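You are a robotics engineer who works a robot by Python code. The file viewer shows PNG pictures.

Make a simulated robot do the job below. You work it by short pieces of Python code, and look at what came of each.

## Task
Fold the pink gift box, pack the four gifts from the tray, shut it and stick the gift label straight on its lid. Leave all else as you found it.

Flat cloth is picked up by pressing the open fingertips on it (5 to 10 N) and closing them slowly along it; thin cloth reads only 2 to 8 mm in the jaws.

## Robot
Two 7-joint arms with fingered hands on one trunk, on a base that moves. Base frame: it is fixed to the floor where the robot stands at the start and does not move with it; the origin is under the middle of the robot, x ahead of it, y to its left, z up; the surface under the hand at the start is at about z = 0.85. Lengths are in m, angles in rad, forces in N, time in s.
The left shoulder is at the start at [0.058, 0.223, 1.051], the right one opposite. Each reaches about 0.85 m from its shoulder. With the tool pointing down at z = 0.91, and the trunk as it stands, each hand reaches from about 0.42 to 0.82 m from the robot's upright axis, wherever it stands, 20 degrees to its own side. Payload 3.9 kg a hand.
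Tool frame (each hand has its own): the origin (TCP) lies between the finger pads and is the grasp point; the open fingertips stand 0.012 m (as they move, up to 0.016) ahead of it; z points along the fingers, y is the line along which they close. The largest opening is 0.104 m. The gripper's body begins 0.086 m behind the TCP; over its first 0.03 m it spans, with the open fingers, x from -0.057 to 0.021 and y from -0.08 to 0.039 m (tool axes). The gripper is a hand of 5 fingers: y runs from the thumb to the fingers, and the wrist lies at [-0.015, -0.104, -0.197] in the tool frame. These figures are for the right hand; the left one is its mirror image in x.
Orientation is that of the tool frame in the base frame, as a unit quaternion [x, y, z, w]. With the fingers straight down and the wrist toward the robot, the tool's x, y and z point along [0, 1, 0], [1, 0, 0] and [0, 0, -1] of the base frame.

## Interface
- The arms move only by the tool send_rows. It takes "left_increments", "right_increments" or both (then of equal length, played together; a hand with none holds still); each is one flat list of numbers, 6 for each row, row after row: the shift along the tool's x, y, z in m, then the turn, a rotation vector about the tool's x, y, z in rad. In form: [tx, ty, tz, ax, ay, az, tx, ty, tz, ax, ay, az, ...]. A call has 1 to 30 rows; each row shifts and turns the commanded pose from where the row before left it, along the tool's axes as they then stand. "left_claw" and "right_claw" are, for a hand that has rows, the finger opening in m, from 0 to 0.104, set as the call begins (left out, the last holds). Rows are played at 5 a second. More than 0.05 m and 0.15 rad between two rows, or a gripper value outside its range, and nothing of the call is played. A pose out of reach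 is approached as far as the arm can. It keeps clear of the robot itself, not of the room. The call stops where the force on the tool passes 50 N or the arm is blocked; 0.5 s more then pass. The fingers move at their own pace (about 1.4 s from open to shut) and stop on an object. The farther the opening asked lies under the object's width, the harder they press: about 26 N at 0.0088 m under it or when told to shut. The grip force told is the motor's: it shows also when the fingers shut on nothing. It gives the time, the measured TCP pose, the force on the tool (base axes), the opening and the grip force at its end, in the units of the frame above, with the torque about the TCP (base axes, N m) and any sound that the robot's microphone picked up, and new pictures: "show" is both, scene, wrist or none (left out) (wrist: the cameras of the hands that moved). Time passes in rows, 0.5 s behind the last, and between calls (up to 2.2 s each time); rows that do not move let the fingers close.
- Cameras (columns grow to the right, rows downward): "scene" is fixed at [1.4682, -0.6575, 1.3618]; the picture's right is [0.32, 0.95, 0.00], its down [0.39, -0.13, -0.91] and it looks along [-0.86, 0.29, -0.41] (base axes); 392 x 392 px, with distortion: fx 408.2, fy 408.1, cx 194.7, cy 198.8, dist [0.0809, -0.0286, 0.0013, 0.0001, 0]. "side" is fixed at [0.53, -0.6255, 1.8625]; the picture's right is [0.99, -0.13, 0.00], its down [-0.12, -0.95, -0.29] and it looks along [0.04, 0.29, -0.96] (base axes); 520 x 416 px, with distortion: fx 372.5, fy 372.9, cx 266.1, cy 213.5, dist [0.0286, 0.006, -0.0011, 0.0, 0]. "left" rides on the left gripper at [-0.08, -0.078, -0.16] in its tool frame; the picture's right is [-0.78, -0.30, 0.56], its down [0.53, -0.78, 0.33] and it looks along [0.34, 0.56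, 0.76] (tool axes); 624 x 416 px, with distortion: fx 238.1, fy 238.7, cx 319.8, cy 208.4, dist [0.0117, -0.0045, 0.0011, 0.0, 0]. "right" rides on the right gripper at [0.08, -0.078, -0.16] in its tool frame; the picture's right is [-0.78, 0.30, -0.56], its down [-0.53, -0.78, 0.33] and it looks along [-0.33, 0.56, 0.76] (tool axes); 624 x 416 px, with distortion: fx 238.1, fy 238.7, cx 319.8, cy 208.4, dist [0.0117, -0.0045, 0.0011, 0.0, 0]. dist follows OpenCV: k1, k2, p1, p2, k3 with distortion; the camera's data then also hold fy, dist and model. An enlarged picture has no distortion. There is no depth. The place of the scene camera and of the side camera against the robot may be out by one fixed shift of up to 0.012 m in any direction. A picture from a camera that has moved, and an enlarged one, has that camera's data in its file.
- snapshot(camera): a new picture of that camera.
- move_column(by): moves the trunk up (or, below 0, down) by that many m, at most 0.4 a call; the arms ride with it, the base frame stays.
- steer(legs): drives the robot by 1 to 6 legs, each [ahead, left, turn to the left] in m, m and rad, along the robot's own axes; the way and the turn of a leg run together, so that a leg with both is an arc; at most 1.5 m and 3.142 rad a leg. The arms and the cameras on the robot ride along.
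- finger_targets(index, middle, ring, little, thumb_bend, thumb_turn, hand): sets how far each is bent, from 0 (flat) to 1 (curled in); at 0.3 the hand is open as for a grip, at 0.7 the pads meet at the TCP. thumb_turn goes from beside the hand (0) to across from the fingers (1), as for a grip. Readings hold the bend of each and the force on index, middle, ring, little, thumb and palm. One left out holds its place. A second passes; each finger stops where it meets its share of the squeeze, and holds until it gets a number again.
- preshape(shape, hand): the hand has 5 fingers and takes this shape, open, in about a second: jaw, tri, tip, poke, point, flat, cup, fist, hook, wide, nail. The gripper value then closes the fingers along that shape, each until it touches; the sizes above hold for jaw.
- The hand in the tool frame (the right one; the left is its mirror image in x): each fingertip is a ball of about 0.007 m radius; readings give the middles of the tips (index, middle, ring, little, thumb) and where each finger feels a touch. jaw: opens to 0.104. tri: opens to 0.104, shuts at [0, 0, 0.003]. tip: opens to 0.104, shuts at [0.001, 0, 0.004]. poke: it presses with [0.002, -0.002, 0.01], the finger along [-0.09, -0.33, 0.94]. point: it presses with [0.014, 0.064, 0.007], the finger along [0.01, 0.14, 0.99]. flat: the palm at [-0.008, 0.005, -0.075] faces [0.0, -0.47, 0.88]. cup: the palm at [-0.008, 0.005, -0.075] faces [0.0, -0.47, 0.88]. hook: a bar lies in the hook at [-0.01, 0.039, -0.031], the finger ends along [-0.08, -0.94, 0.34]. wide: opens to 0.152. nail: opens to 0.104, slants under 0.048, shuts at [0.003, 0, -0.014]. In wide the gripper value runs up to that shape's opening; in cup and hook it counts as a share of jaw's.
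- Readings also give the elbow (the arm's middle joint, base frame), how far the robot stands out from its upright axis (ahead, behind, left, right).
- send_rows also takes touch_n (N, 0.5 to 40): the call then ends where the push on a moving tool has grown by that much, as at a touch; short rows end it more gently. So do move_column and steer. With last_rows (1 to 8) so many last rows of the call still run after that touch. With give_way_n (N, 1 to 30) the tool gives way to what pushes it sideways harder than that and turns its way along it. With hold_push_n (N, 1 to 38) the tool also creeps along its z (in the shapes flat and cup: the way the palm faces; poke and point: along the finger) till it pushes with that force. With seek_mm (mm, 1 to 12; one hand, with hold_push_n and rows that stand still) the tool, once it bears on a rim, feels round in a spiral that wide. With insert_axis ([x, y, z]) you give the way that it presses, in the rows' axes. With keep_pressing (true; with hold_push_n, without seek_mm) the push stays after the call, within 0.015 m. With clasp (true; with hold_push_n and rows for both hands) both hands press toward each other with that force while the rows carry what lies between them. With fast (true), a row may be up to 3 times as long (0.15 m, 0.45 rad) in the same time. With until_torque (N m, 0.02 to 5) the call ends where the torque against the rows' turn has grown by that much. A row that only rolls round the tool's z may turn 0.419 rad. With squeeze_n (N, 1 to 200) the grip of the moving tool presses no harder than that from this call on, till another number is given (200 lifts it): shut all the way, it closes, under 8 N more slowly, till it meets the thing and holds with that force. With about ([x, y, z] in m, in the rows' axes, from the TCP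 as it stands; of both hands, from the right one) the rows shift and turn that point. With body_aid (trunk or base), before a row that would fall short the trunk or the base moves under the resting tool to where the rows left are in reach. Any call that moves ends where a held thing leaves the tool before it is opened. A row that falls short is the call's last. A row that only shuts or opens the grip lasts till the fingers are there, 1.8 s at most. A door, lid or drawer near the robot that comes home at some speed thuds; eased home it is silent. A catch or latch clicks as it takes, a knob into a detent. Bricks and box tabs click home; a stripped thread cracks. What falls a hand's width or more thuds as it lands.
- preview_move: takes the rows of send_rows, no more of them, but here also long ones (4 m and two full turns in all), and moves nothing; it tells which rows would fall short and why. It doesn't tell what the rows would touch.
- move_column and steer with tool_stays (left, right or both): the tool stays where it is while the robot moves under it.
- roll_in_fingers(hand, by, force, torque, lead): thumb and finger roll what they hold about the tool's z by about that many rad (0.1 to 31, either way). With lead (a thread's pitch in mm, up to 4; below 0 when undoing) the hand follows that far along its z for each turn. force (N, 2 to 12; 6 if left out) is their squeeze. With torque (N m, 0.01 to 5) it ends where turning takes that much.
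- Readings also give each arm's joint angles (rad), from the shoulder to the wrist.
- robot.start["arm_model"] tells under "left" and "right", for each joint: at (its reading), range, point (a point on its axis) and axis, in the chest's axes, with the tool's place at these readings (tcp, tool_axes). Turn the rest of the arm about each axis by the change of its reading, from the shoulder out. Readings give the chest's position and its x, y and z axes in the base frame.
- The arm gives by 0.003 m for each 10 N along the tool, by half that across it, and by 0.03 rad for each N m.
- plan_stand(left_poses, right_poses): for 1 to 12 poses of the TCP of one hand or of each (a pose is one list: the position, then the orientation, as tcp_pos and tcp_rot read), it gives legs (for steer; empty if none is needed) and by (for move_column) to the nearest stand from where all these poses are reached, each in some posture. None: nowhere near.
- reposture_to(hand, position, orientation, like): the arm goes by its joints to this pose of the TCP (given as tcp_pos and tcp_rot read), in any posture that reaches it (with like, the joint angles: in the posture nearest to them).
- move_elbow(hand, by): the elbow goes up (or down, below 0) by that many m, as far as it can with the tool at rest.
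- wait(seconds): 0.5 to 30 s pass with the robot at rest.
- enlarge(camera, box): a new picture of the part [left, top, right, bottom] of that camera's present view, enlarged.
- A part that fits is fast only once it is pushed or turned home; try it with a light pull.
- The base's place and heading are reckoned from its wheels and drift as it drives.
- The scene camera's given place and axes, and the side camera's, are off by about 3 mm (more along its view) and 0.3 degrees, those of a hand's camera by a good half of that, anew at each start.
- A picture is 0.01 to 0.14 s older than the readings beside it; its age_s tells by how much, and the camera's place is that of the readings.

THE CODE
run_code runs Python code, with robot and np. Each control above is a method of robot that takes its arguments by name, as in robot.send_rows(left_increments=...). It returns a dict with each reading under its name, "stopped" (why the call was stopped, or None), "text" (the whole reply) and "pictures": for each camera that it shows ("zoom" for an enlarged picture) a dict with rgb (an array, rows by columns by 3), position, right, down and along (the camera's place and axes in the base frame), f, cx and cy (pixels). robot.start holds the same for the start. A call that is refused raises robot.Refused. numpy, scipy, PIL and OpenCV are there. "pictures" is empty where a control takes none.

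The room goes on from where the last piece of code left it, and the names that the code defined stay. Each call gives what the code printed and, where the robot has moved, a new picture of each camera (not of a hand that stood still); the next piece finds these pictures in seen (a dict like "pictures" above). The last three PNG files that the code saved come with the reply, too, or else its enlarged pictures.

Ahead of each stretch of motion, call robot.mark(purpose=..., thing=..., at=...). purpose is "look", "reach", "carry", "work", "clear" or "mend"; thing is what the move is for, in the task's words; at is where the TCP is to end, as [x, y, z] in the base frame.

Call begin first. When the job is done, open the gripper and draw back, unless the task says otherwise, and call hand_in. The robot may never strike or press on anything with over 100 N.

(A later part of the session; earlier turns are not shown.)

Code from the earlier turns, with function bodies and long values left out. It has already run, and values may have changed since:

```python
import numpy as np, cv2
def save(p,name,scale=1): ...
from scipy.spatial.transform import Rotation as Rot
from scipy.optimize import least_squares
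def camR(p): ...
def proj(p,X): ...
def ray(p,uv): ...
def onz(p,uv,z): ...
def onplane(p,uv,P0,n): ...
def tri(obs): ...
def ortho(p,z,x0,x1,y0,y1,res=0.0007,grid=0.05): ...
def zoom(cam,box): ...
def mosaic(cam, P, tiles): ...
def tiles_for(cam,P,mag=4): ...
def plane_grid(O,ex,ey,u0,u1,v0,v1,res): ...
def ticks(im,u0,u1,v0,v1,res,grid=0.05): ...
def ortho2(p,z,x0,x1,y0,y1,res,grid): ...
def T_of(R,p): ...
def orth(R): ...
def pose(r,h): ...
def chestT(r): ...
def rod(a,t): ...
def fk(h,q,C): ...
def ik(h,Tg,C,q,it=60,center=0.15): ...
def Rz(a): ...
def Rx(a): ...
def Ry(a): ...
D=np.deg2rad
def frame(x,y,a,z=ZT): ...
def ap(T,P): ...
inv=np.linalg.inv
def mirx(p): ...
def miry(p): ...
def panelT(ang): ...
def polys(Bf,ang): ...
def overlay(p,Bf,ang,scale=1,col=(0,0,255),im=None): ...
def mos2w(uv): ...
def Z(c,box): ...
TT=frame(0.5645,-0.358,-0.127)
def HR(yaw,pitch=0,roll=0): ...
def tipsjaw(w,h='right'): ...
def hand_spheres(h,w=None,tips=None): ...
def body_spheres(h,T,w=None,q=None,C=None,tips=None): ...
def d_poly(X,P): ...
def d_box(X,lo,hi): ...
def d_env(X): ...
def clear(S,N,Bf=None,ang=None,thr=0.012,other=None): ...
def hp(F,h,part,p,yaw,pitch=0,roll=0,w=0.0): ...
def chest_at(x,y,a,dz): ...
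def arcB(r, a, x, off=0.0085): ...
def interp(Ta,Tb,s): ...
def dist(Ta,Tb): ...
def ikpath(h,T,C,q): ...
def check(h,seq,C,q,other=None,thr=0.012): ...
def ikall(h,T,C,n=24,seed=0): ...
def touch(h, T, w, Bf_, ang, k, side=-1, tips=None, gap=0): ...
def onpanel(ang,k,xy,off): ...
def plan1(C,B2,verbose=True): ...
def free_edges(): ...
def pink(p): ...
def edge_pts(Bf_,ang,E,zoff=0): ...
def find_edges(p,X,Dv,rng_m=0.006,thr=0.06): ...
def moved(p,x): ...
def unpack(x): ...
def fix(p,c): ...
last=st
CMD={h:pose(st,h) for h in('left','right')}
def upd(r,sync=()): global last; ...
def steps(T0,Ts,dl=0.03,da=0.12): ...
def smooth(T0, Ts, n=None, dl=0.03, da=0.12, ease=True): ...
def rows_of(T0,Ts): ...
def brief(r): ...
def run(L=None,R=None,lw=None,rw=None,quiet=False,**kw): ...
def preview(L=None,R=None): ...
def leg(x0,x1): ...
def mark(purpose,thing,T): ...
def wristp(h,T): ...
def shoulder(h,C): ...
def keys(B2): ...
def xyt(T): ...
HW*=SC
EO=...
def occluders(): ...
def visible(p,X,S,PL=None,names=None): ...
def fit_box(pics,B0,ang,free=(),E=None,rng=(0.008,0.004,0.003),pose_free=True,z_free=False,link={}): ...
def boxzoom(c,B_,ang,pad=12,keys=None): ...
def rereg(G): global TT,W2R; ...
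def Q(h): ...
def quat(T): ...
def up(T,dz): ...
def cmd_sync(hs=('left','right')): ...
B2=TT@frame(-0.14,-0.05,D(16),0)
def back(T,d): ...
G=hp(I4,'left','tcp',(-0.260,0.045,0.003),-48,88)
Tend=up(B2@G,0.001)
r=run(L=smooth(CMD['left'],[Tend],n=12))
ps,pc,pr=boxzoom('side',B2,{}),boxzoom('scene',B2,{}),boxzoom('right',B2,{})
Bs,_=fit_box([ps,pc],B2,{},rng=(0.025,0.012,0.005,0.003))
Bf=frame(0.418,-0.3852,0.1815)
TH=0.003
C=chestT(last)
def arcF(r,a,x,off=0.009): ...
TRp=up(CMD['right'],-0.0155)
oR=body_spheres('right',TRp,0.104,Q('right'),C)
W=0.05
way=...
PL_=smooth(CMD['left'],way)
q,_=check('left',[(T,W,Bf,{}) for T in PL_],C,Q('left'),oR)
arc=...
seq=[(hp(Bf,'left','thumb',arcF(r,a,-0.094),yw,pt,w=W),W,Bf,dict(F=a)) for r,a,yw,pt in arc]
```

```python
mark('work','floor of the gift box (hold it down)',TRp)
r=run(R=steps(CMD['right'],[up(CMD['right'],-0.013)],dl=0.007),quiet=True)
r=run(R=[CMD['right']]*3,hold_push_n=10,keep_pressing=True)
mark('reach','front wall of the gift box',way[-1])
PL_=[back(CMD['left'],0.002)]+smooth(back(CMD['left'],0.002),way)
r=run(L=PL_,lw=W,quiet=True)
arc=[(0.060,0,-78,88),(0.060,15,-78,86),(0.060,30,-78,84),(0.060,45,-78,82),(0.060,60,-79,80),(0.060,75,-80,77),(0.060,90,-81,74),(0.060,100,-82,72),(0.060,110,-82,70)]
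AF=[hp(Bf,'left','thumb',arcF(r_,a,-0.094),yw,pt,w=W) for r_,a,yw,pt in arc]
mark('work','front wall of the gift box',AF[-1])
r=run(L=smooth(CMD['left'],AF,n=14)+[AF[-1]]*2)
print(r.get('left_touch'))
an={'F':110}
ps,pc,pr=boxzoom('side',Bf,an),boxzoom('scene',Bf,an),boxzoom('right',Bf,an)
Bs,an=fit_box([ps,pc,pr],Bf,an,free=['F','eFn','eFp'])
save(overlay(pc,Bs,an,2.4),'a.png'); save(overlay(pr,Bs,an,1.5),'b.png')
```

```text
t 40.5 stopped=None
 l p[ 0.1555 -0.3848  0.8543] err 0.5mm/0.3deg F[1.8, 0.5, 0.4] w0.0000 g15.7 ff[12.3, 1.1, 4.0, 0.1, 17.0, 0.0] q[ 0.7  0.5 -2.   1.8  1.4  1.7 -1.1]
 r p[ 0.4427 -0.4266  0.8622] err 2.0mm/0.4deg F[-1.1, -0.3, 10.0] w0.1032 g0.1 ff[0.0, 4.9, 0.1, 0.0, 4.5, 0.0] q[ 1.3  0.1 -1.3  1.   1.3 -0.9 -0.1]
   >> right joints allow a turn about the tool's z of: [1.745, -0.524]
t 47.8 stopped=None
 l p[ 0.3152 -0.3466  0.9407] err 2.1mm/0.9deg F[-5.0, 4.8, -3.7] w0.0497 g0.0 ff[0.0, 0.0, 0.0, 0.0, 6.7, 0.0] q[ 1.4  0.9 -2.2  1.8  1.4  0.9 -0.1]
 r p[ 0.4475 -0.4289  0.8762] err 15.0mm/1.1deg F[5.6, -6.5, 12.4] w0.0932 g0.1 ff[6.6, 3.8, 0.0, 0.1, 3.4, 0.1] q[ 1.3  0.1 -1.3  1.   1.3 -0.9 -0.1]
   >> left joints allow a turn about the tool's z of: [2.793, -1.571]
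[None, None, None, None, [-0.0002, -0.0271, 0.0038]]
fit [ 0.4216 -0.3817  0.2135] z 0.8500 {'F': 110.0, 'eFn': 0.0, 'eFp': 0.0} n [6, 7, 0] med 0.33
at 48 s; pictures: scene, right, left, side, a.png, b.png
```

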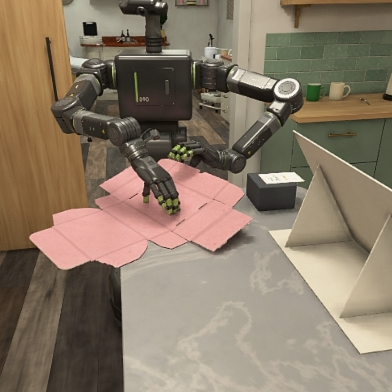

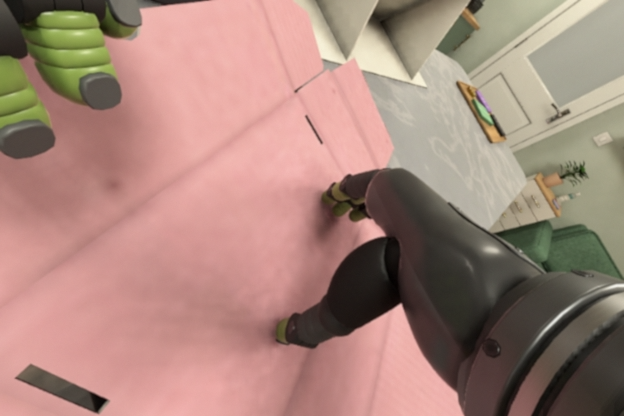

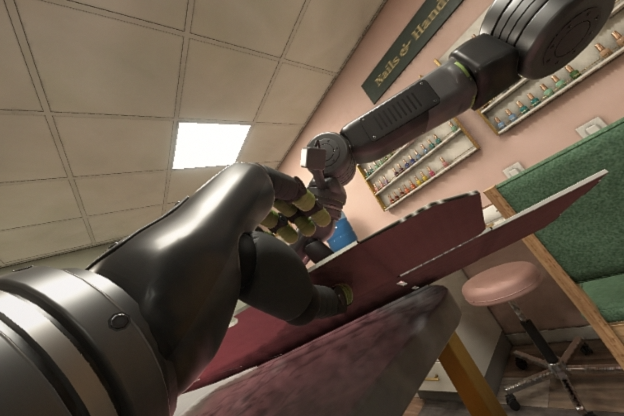

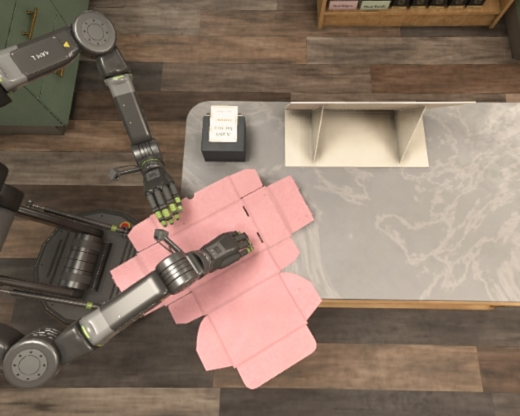

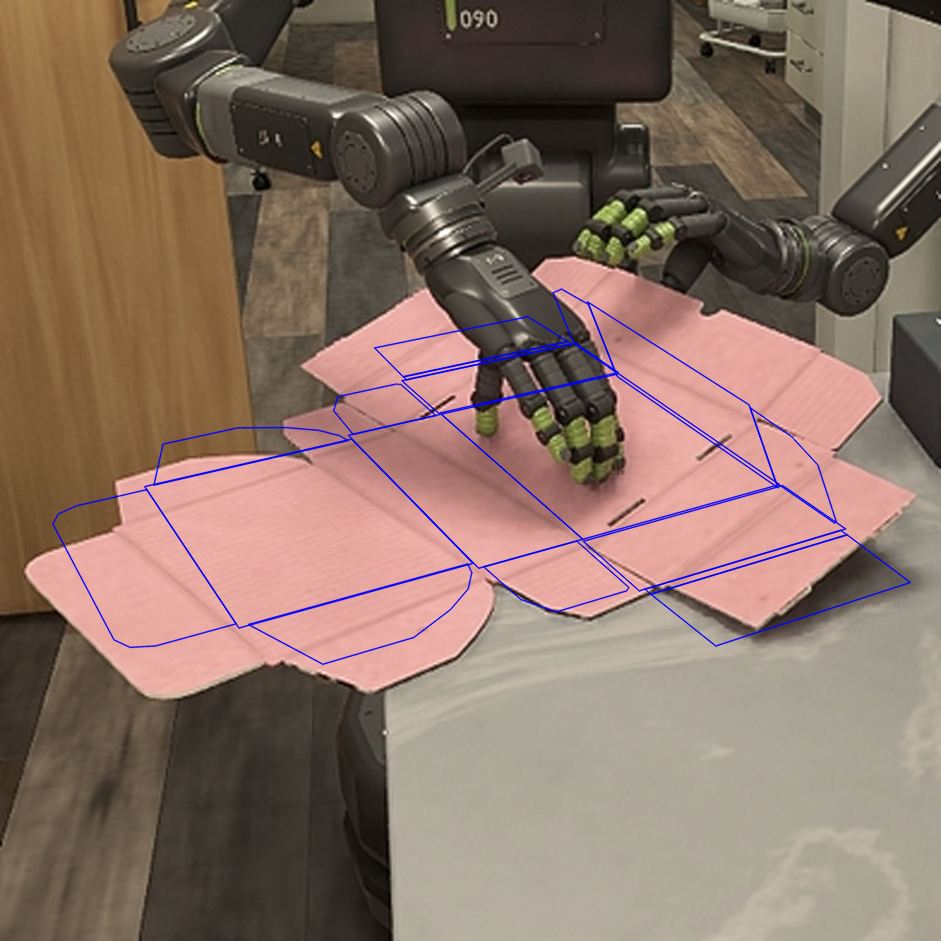

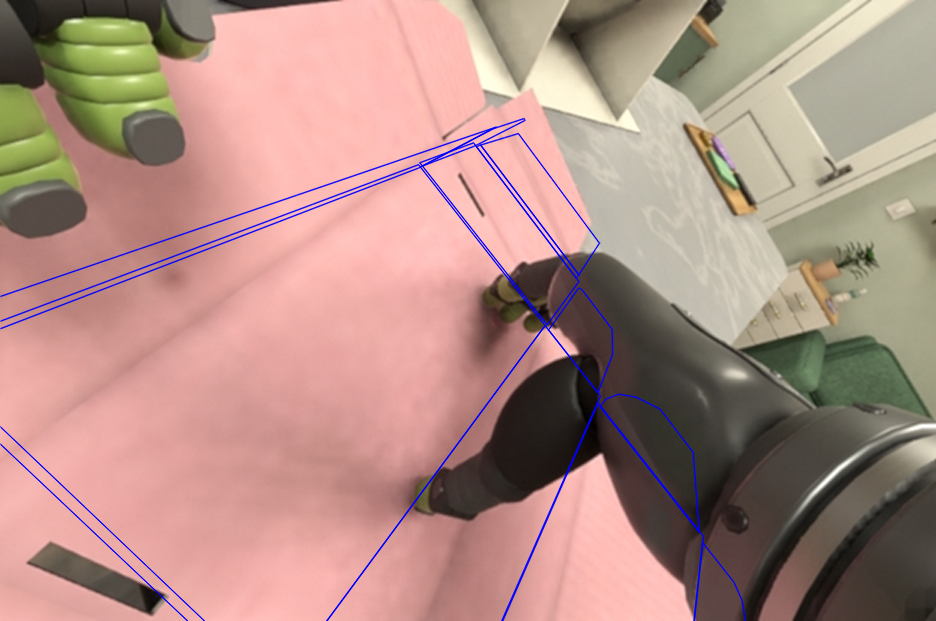

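```python
def fit6(pics,B0,ang,free=(),pts=(),E=None,rng=(0.006,0.003),full=True,link={},w_edge=1.0,quiet=False):
    E=E or EO; S=occluders(); x=np.r_[np.zeros(6),[ang.get(k,0)/100 for k in free]]; x0=x.copy()
    def un(x):
        a=dict(ang); a.update({k:x[6+i]*100 for i,k in enumerate(free)})
        for k,v in link.items(): a[k]=a[v]
        return B0@T_of(Rot.from_rotvec(x[3:6]).as_matrix(),x[:3]),a
    wp=np.ones(6)*1.0
    if full is False: wp[2:5]=1e5
    if full is None: wp[:]=1e5
    def rp(x):
        B_,a=un(x); Ts=panelT(a); r=[np.zeros(0)]
        for p,k,xy,uv in pts:
            X=ap(B_@Ts[k],[xy[0],xy[1],xy[2] if len(xy)>2 else 0]); r.append((proj(p,X)[0]-uv)*np.linalg.norm(X-p['position'])/p['f']/0.001)
        return np.r_[np.concatenate(r),x[:6]*wp,(x[6:]-x0[6:])*2]
    if len(pts): s=least_squares(rp,x,loss='soft_l1',x_scale=0.01); x=s.x
    M=[]
    for rg in (rng if pics else ()):
        B_,a=un(x); X,Dv=edge_pts(B_,a,E); M=[]
        for p in pics:
            ok=np.where(visible(p,X,S,polys(B_,a),[e[0] for e in E]))[0]; M.append([(ok[i],uv,n) for i,uv,n in find_edges(p,X[ok],Dv[ok],rg)])
        def res(x):
            X,_=edge_pts(*un(x),E); r=[rp(x)]
            for p,m in zip(pics,M):
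                if not m: continue
                idx=[k[0] for k in m]; mpp=np.linalg.norm(X[idx]-p['position'],axis=1)/p['f']
                r.append(w_edge*((proj(p,X[idx])-np.array([k[1] for k in m]))*np.array([k[2] for k in m])).sum(1)*mpp/0.001)
            return np.concatenate(r)
        s=least_squares(res,x,loss='cauchy',x_scale=0.01); x=s.x
    B_,a=un(x)
    if not quiet: print('fit',B_[:3,3].round(4),'zyx',Rot.from_matrix(B_[:3,:3]).as_euler('ZYX',degrees=True).round(1),{k:round(float(a[k]),1) for k in free},'n',[len(m) for m in M],'med %.2f'%np.median(np.abs(s.fun)), 'pts',np.abs(rp(x)[:2*len(pts)]).round(0) if len(pts) else '')
    return B_,a
k=1/2.4
pts=[(pc,'Ip',(0.2707,-0.071),np.array((757,628))*k),(pc,'Ip',(0.2707,0.071),np.array((915,496))*k),(pc,'floor',(0.1135,-0.041),np.array((626,512))*k),(pc,'floor',(0.1135,0.041),np.array((714,447))*k),(pc,'In',(-0.2707,-0.071),np.array((301,366))*k),(pc,'floor',(-0.1135,-0.041),np.array((440,405))*k),(pc,'F',(0,0.1505),np.array((712,310))*k),(pc,'F',(0.116,0.1505),np.array((821,349))*k),(pc,'lid',(0.108,-0.303),np.array((275,662))*k),(pc,'lid',(-0.108,-0.303),np.array((120,524))*k)]
Bt,at=fit6([],Bf,{'F':15,'B':10},['F','B'],pts)
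ps=Z('side',[100,150,335,400])
Bt,at=fit6([ps,pc],Bt,at,['F','B','lid','Op','On','eFn','eBp'],rng=(0.012,0.006,0.003))
save(overlay(pc,Bt,at,2.4),'a.png'); save(overlay(ps,Bt,at,2),'b.png')
tp=ap(pose(last,'left'),last['left_touch'][4]); print('thumb on F',ap(inv(Bt@panelT(at)['F']),tp).round(4))
print('right tips',ap(inv(Bt),ap(pose(last,'right'),last['right_fingertips'])).round(3))
```

```text
fit [ 0.4093 -0.4011  0.8663] zyx [22.5  0.1 16.9] {'F': 9.4, 'B': 16.8} n [] med 0.42 pts [0. 1. 1. 1. 1. 2. 0. 2. 2. 0. 1. 0. 0. 1. 0. 2. 0. 2. 1. 2.]
fit [ 0.4244 -0.407   0.8755] zyx [22.8  0.8 17.5] {'F': 10.4, 'B': 15.5, 'lid': 2.9, 'Op': 2.3, 'On': -1.3, 'eFn': -0.3, 'eBp': 0.8} n [120, 124] med 0.71 pts 
thumb on F [-0.0778  0.1103 -0.0046]
right tips [[ 0.07  -0.012  0.007]
 [ 0.074 -0.027  0.009]
 [ 0.076 -0.043  0.019]
 [ 0.075 -0.051  0.042]
 [-0.043 -0.037  0.007]]
at 50 s; pictures: a.png, b.png
```

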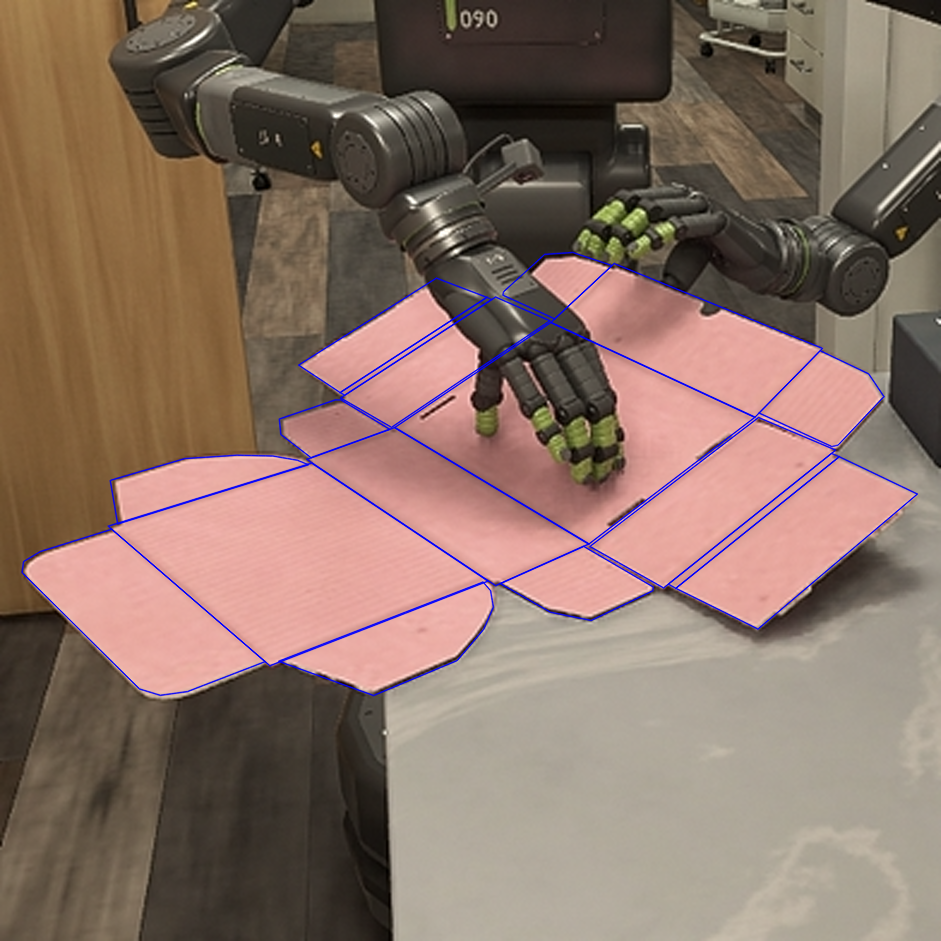

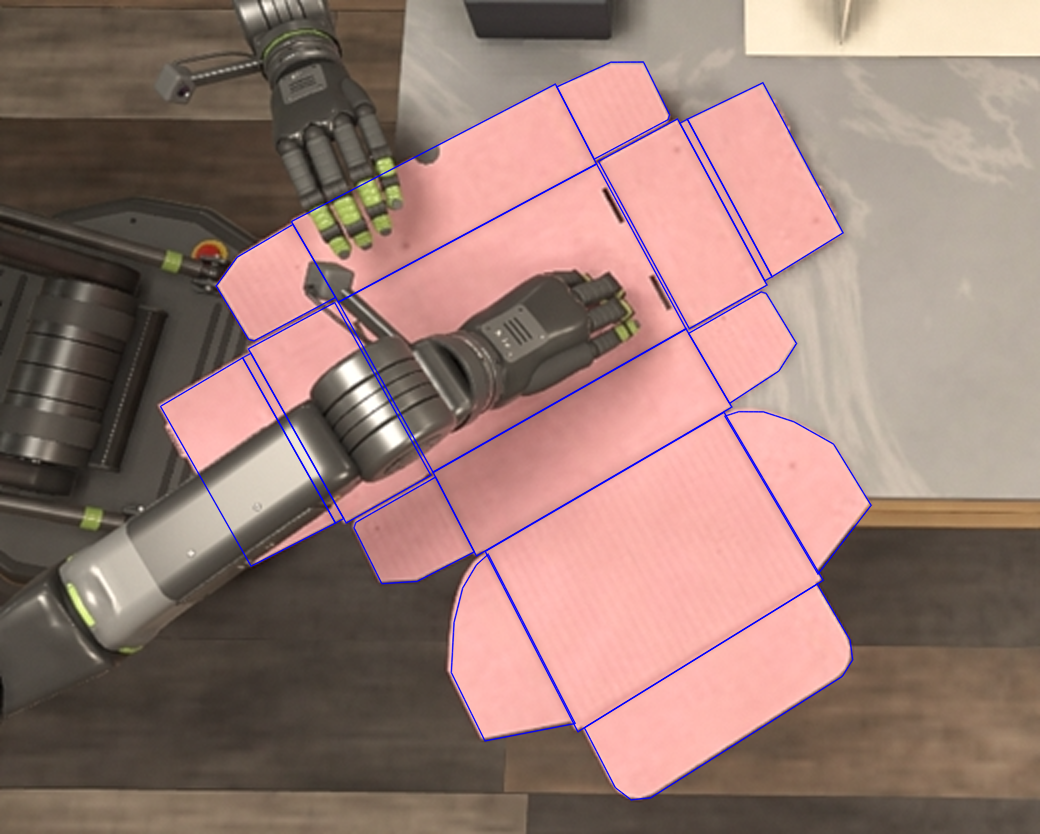

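```python
pb=ap(Bt,[0,-HW,0]); a_=D(22.8); Bflat=frame(*(pb[:2]+HW*np.array([-np.sin(a_),np.cos(a_)])),a_); print(xyt(Bflat),xyt(inv(TT)@Bflat))
print(ap(inv(Bflat),ap(pose(last,'left'),last['left_fingertips'][4])))
way=[hp(Bflat,'left','thumb',p,yw,pt,w=W) for p,yw,pt in [((-0.080,0.120,0.025),-92,78),((-0.085,0.143,-0.010),-90,86),((-0.088,0.175,-0.030),-88,90)]]
check('left',[(T,W,Bflat,{}) for T in way[1:]],C,Q('left'))
mark('mend','pink gift box (let it down again)',way[-1])
r=run(L=smooth(CMD['left'],way,n=10))
ps,pc,pr=boxzoom('side',Bflat,{}),boxzoom('scene',Bflat,{}),boxzoom('right',Bflat,{})
Bs,an=fit6([ps,pc],Bflat,{},['F','B'],rng=(0.015,0.006,0.003),full=False)
Br,_=fit6([pr],Bs,an,[],full=False)
save(overlay(ps,Bs,an,1.6),'a.png')
```

```text
[ 0.42262082 -0.4038681   0.39793507] [-0.13499907 -0.06334564  0.52693182]
[-0.0762227   0.10352133  0.05898231]
l ok [ 0.9  0.9 -1.9  1.6  1.1  1.3 -0.1] elz 1.00 ['thumb-F 1']
l ok [ 0.8  0.9 -1.8  1.5  1.   1.5 -0.1] elz 0.98 []
t 53.1 stopped=None
 l p[ 0.272  -0.2745  0.8527] err 0.7mm/0.5deg F[-0.6, 0.1, -0.4] w0.0497 g0.1 ff[0.0, 0.1, 0.1, 0.1, 0.0, 0.1] q[ 1.   0.8 -2.1  1.5  1.2  1.6 -0.2]
 r p[ 0.4436 -0.426   0.8619] err 15.1mm/1.0deg F[-1.9, -1.8, 8.5] w0.0977 g0.1 ff[0.1, 6.3, 0.1, 0.0, 2.9, 0.0] q[ 1.3  0.1 -1.3  1.   1.3 -0.9 -0.1]
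   >> left joints allow a turn about the tool's z of: [5.585, -5.061]
fit [ 0.4152 -0.4007  0.85  ] zyx [20.4  0.   0. ] {'F': 1.5, 'B': 2.2} n [124, 127] med 0.82 pts 
fit [ 0.4149 -0.4055  0.85  ] zyx [20.9  0.  -0. ] {} n [31] med 0.42 pts
at 54 s; pictures: scene, right, left, side, a.png
```

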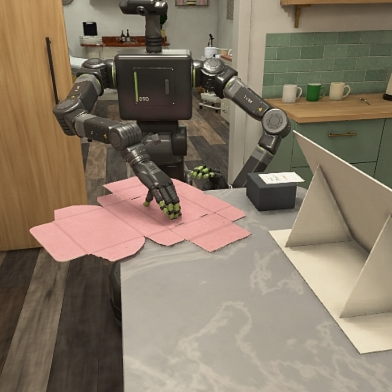

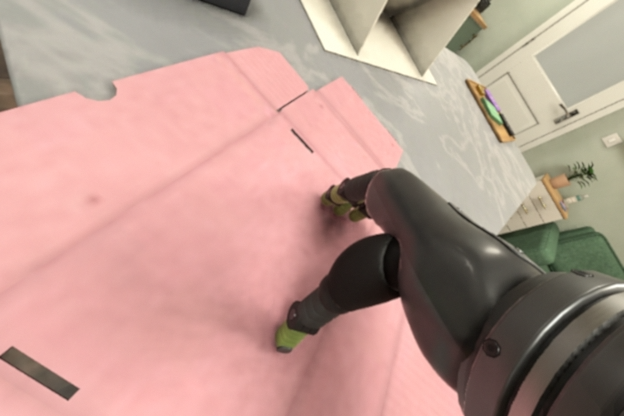

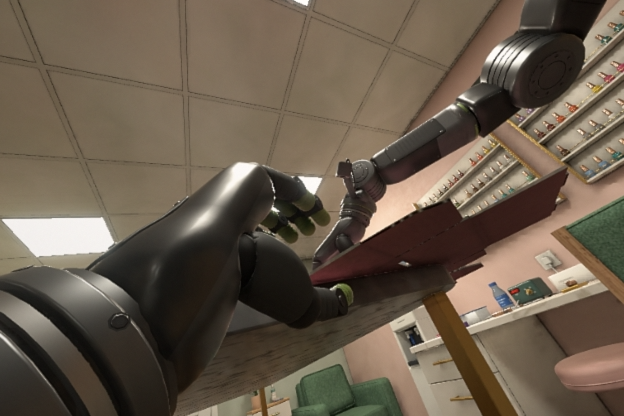

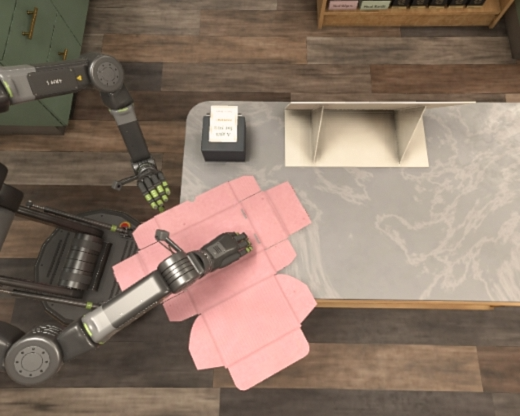

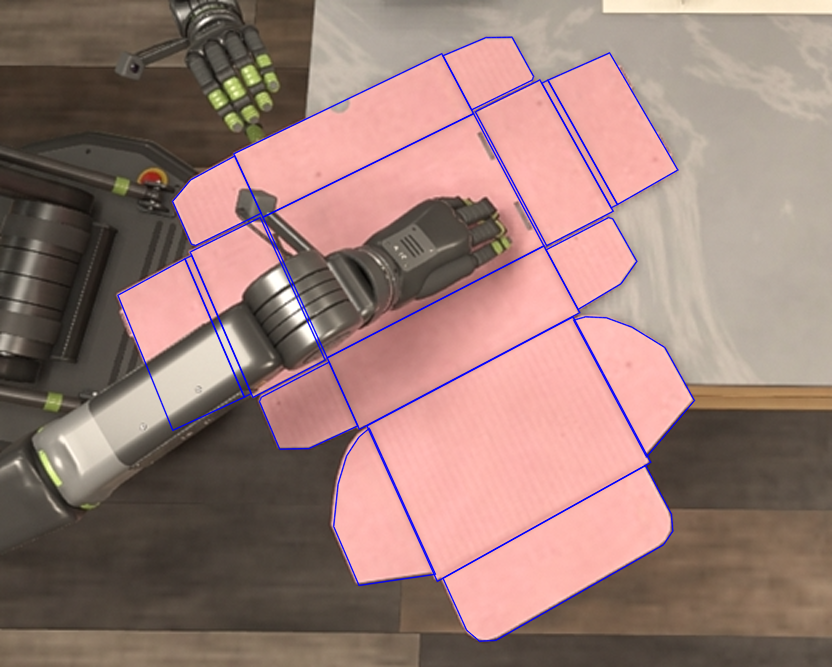

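```python
Bf=frame(0.415,-0.4025,D(20.6)); cmd_sync(); C=chestT(last)
TRh=hp(Bf,'right','tcp',(-0.03,0.018,0.0125),22,3)
def arcL(a,x,yw,pt,r=0.059):
    an={'F':a}; return touch('left',hp(Bf,'left','middle',arcF(r,a,x),yw,pt),0,Bf,an,'F')
arc=[(0,-0.092,-84,100),(15,-0.090,-85,96),(30,-0.086,-87,92),(45,-0.080,-90,88),(60,-0.074,-90,84),(75,-0.068,-90,80),(90,-0.062,-90,76),(105,-0.058,-90,72),(120,-0.056,-90,68)]
AF={a:arcL(a,x,yw,pt) for a,x,yw,pt in arc}
qq,oR=check('right',[(TRh,0,Bf,{'F':120})],C,Q('right'))
pre=[up(AF[0],-0.008)]
check('left',[(pre[0],0,Bf,{})]+[(AF[a],0,Bf,{'F':a}) for a in AF],C,Q('left'),oR)
print([ap(inv(Bf),AF[a][:3,3]).round(3).tolist() for a in AF]); print(ap(inv(Bf),CMD['left'][:3,3]))
n=len(AF)+1
preview(L=pre+list(AF.values()),R=[TRh]*n)
```

```text
left cmd-meas [ 0.2 -0.7  0.3]
right cmd-meas [-0.5 -0.8 -7.9]
r ok [ 1.3  0.3 -1.3  1.3  1.3 -0.9 -0.1] elz 1.05 ['middleTip-table 2', 'middleTip-floor -1', 'index-F -4']
l ok [ 0.7  0.6 -1.8  1.2  1.1  1.7 -0.1] elz 0.92 ['middle-F 7', 'index-eFn 10']
l ok [ 0.7  0.6 -1.7  1.2  1.   1.7 -0.1] elz 0.92 ['middle-F -0', 'index-eFn 3']
l ok [ 0.7  0.7 -1.7  1.4  1.   1.5 -0.1] elz 0.94 ['middle-F 0', 'index-eFn 3']
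l ok [ 0.7  0.8 -1.6  1.5  1.   1.4 -0.1] elz 0.96 ['middle-F 0', 'index-eFn 6']
l ok [ 0.8  0.8 -1.6  1.5  0.9  1.3 -0. ] elz 0.97 ['middleTip-F 0']
l ok [ 0.8  0.9 -1.6  1.6  1.   1.1 -0. ] elz 0.98 ['middleTip-F 0']
l ok [ 0.8  0.9 -1.5  1.7  1.   1.  -0. ] elz 0.99 ['middleTip-F -0']
l ok [ 0.8  0.9 -1.5  1.7  1.   0.9 -0. ] elz 1.00 ['middleTip-F 0']
l ok [ 0.9  0.9 -1.5  1.7  1.   0.8 -0. ] elz 1.00 ['middleTip-F -0', 'ringTip-other:index 32']
l ok [ 0.9  0.9 -1.5  1.7  1.   0.6 -0. ] elz 1.00 ['thumbTip-F 0', 'ringTip-other:index 21']
[[-0.103, 0.138, -0.022], [-0.101, 0.14, -0.003], [-0.097, 0.136, 0.015], [-0.091, 0.129, 0.03], [-0.085, 0.119, 0.041], [-0.079, 0.106, 0.05], [-0.073, 0.091, 0.054], [-0.069, 0.076, 0.055], [-0.067, 0.063, 0.052]]
[-0.08888683  0.16938334  0.00297557]
every row is in reach
at 55 s; pictures: scene, side
```

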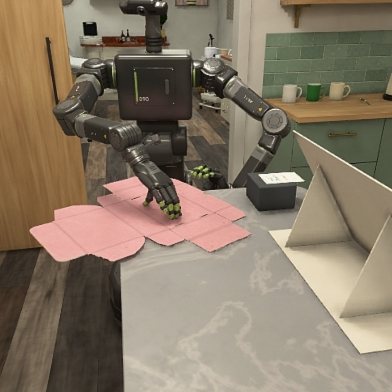

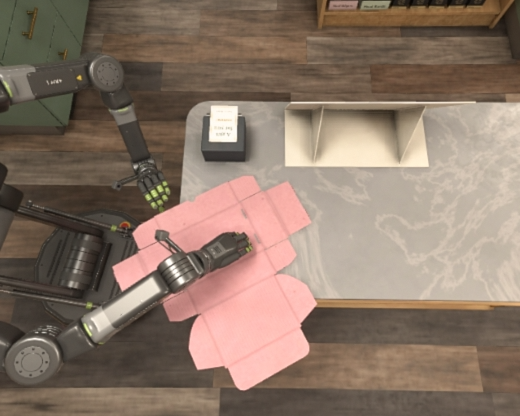

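```python
TRh=hp(Bf,'right','tcp',(-0.03,0.011,0.0125),22,3)
T0=CMD['right']
PR_=smooth(T0,[up(T0,0.022),up(TRh,0.016),up(TRh,0.004)],n=9)
wl=[hp(Bf,'left','tcp',(-0.095,0.172,-0.026),-86,96),pre[0]]
PL_=smooth(CMD['left'],wl[:1],n=5); PL_+=smooth(PL_[-1],wl[1:],n=4)
mark('mend','floor of the gift box (hold it nearer the crease)',TRh)
r=run(L=PL_,R=PR_,lw=0.0,rw=0.0,squeeze_n=200)
r=run(R=[CMD['right']]*4,hold_push_n=28,keep_pressing=True)
print(r['right_fingertips'],r['right_touch'],r['left_fingertips']); cmd_sync(('right',))
```

```text
t 58.2 stopped=None
 l p[ 0.2703 -0.3096  0.8201] err 0.5mm/0.2deg F[0.4, 0.1, 0.3] w0.0000 g26.1 ff[0.0, 0.1, 0.0, 0.0, 0.1, 0.0] q[ 0.8  0.6 -1.9  1.2  1.1  1.8 -0.1]
 r p[ 0.3825 -0.4024  0.8669] err 0.8mm/0.8deg F[0.0, 0.2, 0.0] w0.0127 g0.1 ff[0.0, 0.0, 0.1, 0.1, 0.0, 0.0] q[ 1.3  0.3 -1.3  1.3  1.3 -0.9 -0.1]
   >> left joints allow a turn about the tool's z of: [6.283, -5.411]
   >> right joints allow a turn about the tool's z of: [2.269, -1.047]
t 59.7 stopped=None
 l p[ 0.2673 -0.311   0.8208] err 2.9mm/0.4deg F[0.1, 0.0, 0.1] w0.0000 g26.0 ff[0.0, 0.0, 0.0, 0.1, 0.0, 0.0] q[ 0.8  0.6 -1.9  1.2  1.1  1.8 -0.1]
 r p[ 0.3821 -0.4029  0.8635] err 3.1mm/0.2deg F[-5.7, -4.2, 22.8] w0.0003 g25.3 ff[0.1, 0.0, 0.0, 0.0, 38.9, 0.1] q[ 1.3  0.3 -1.3  1.3  1.3 -0.9 -0.1]
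   >> right joints allow a turn about the tool's z of: [2.269, -0.873]
[[0.0069, 0.0026, 0.004], [-0.0103, -0.0007, 0.0027], [-0.0269, 0.0039, -0.0001], [-0.0428, 0.0058, -0.0117], [-0.0005, -0.002, 0.0028]] [None, None, None, None, [0.001, -0.0034, 0.0059]] [[-0.0071, 0.0045, 0.004], [0.011, 0.0023, 0.0039], [0.0281, 0.0034, 0.0002], [0.0422, 0.0061, -0.0118], [0.0005, -0.0001, 0.0011]]
right cmd-meas [  1.4   1.1 -14.3]
at 60 s; pictures: scene, right, left, side
```

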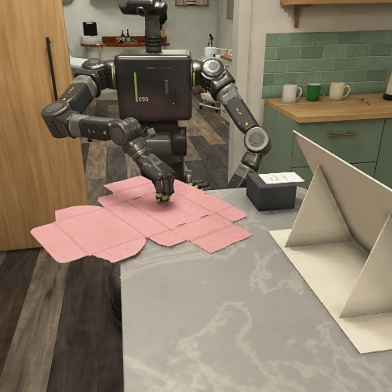

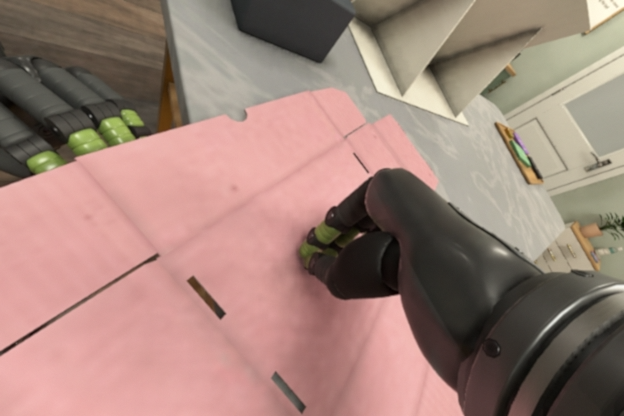

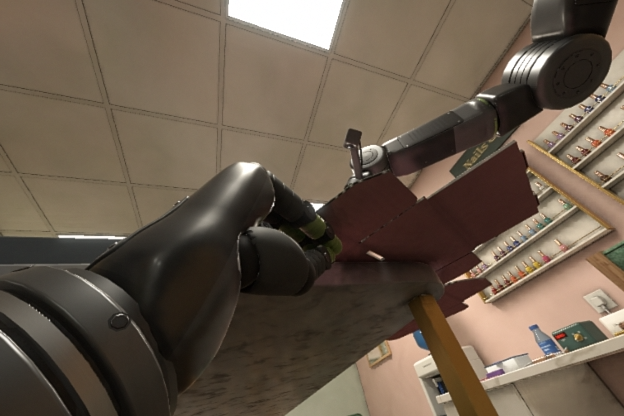

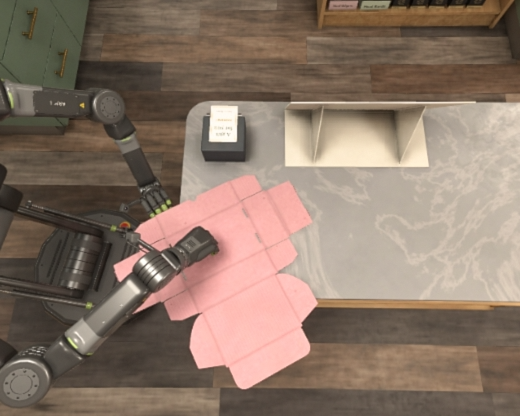

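```python
tL=np.array(last['left_fingertips'])
def arcL(a,x,yw,pt,r=0.059):
    an={'F':a}; return touch('left',hp(Bf,'left',tL[1],arcF(r,a,x),yw,pt),0,Bf,an,'F',tips=tL,gap=0.0005)
AF={a:arcL(a,x,yw,pt) for a,x,yw,pt in arc}
mark('work','front wall of the gift box',AF[105])
r=run(L=smooth(CMD['left'],[AF[a] for a in(0,15,30,45)],n=9)+[AF[45]]*2)
print(r.get('left_touch'))
an={'F':45}
ps,pc,pr=boxzoom('side',Bf,an),boxzoom('scene',Bf,an),boxzoom('right',Bf,an)
Bs,an=fit6([ps,pc],Bf,an,['F','B'],rng=(0.012,0.006,0.003))
save(overlay(pc,Bs,an,2.4),'a.png')
```

```text
t 62.0 stopped=None
 l p[ 0.2802 -0.3105  0.8863] err 5.0mm/0.8deg F[-3.0, 4.0, -0.8] w0.0000 g26.6 ff[0.1, 3.4, 0.1, 0.1, 0.1, 0.0] q[ 1.   0.8 -2.   1.6  1.1  1.4 -0.1]
 r p[ 0.3815 -0.4018  0.8641] err 15.0mm/0.1deg F[-4.9, -5.8, 26.5] w0.0003 g26.1 ff[0.1, 0.0, 0.0, 0.0, 40.4, 0.0] q[ 1.3  0.3 -1.3  1.3  1.3 -0.9 -0.1]
   >> left joints allow a turn about the tool's z of: [5.585, -2.269]
[None, [0.011, 0.0164, 0.0015], None, None, None]
fit [ 0.4195 -0.3985  0.8506] zyx [20.   0.2  0.7] {'F': 45.9, 'B': 2.6} n [119, 124] med 0.56 pts
at 62 s; pictures: scene, left, side, a.png
```

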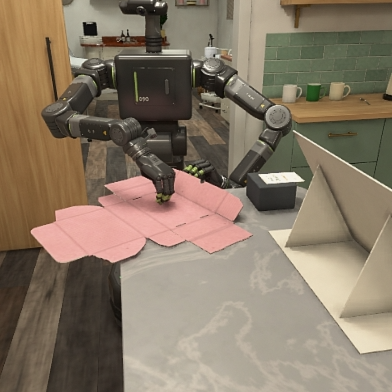

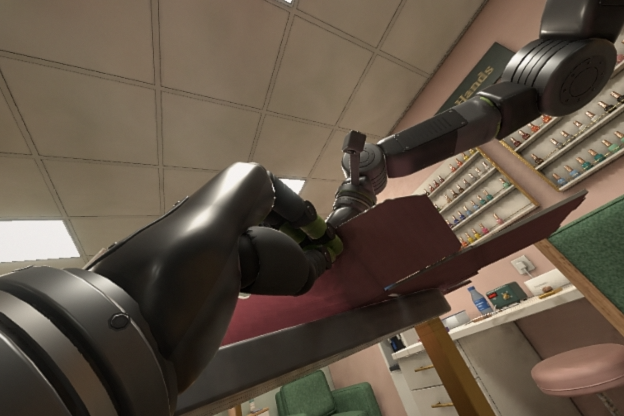

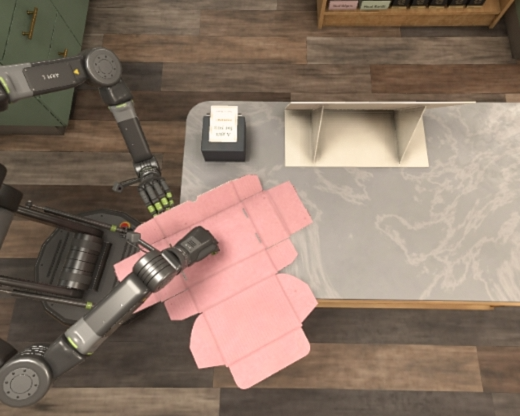

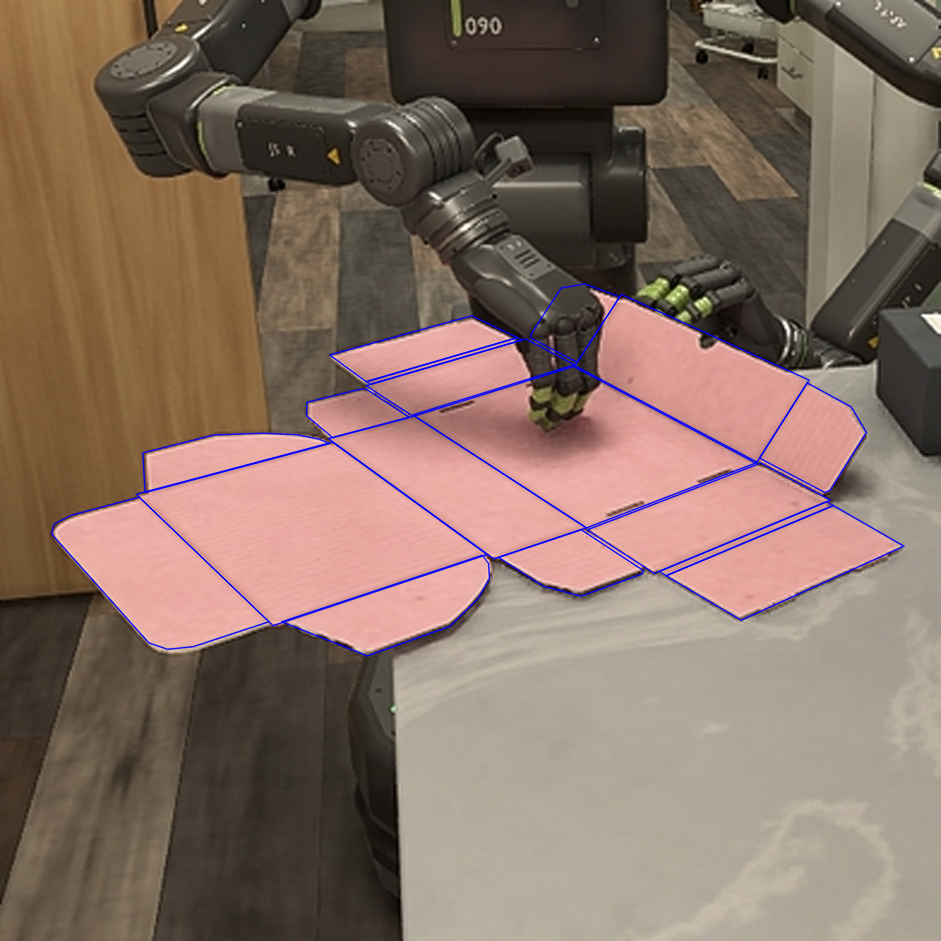

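```python
Bf=frame(0.419,-0.4000,D(20.2))
off=CMD['left'][:3,3]-pose(last,'left')[:3,3]; print(off)
def sh(T,d): T=T.copy(); T[:3,3]+=d; return T
arc2=[(60,-0.074,-90,84),(75,-0.068,-90,80),(90,-0.062,-90,76),(100,-0.059,-90,73),(110,-0.058,-90,71)]
AF={a:sh(arcL(a,x,yw,pt),off*0.7) for a,x,yw,pt in arc2}
r=run(L=smooth(CMD['left'],list(AF.values()),n=8)+[AF[110]]*2); print(r.get('left_touch'))
an={'F':110}
ps,pc=boxzoom('side',Bf,an),boxzoom('scene',Bf,an)
Bs,an=fit6([ps,pc],Bf,an,['F','B'],rng=(0.008,0.005,0.003))
save(overlay(pc,Bs,an,2.4),'a.png')
```

```text
[ 0.00369899 -0.0018505  -0.0027931 ]
t 64.1 stopped=None
 l p[ 0.3289 -0.3576  0.9103] err 5.2mm/0.5deg F[-1.6, 2.4, -0.7] w0.0000 g25.9 ff[0.0, 0.0, 0.0, 0.1, 0.1, 0.1] q[ 1.2  0.9 -2.   1.7  1.3  0.9 -0.1]
 r p[ 0.3816 -0.4018  0.8641] err 0.1mm/0.2deg F[-4.8, -6.1, 25.8] w0.0003 g26.2 ff[0.0, 0.0, 0.0, 0.0, 40.4, 0.0] q[ 1.3  0.3 -1.3  1.3  1.3 -0.9 -0.1]
   >> left joints allow a turn about the tool's z of: [2.793, -1.571]
None
fit [ 0.4193 -0.3985  0.8505] zyx [20.   0.2  0.6] {'F': 110.8, 'B': 2.4} n [111, 121] med 0.43 pts
at 64 s; pictures: scene, left, side, a.png
```

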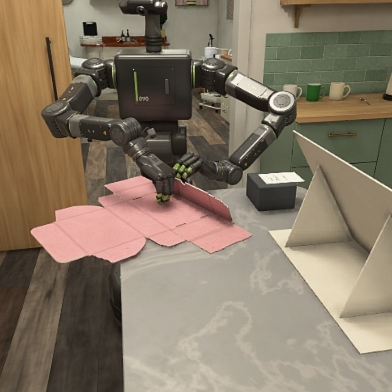

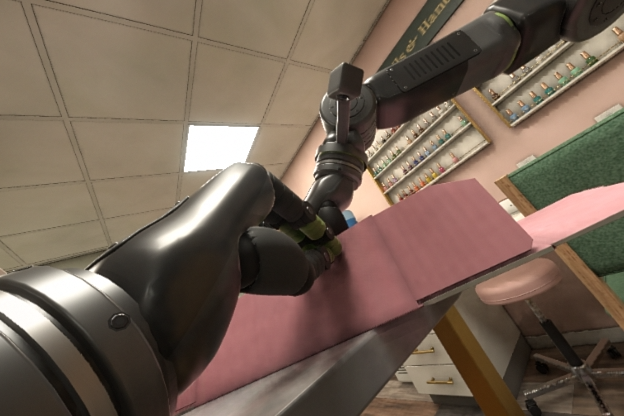

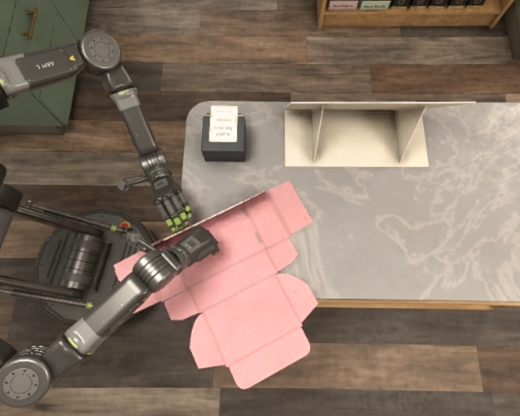

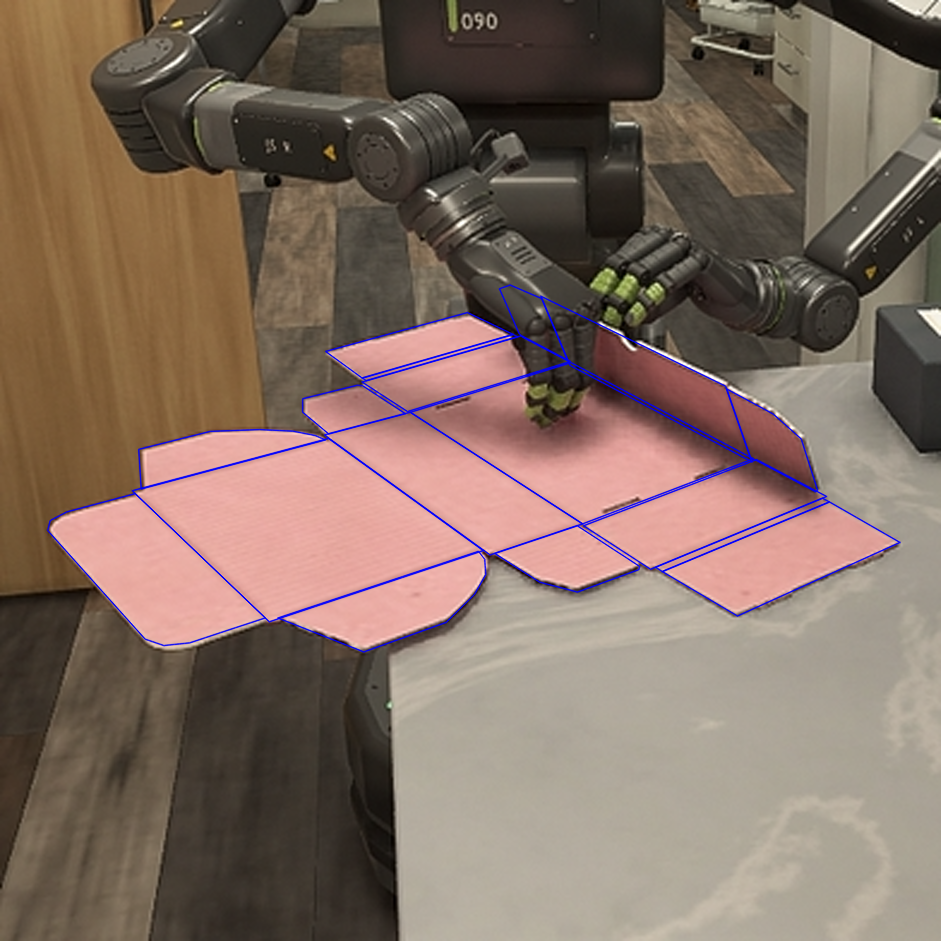

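```python
Tb=sh(CMD['left'],Bf[:3,:3]@np.array([0,0.042,0.004]))
mark('clear','front wall of the gift box',Tb)
r=run(L=smooth(CMD['left'],[Tb],n=4)+[Tb]*1)
for a0 in(70,85,100):
    an={'F':a0,'B':2}
    if a0==70: ps,pc=boxzoom('side',Bf,an),boxzoom('scene',Bf,an)
    Bs,an=fit6([ps,pc],Bf,an,['F','B'],rng=(0.012,0.005,0.003))
save(overlay(pc,Bs,an,2.4),'a.png')
```

```text
t 66.5 stopped=None
 l p[ 0.3165 -0.322   0.9107] err 2.7mm/0.4deg F[0.1, 0.4, -0.6] w0.0000 g26.2 ff[0.0, 0.1, 0.0, 0.1, 0.1, 0.1] q[ 1.2  1.  -2.   1.8  1.2  1.  -0.1]
 r p[ 0.3816 -0.4017  0.8641] err 0.1mm/0.2deg F[-4.9, -5.1, 26.3] w0.0003 g26.2 ff[0.0, 0.1, 0.1, 0.1, 40.4, 0.0] q[ 1.3  0.3 -1.3  1.3  1.3 -0.9 -0.1]
   >> left joints allow a turn about the tool's z of: [2.793, -1.571]
fit [ 0.4193 -0.3986  0.8503] zyx [20.1  0.2  0.2] {'F': 74.5, 'B': 2.0} n [113, 126] med 0.44 pts 
fit [ 0.4193 -0.3985  0.8503] zyx [20.1  0.2  0.3] {'F': 74.5, 'B': 2.1} n [113, 126] med 0.44 pts 
fit [ 0.4195 -0.3985  0.8508] zyx [20.   0.2  0.7] {'F': 107.4, 'B': 2.5} n [95, 98] med 0.50 pts
at 67 s; pictures: scene, left, side, a.png
```

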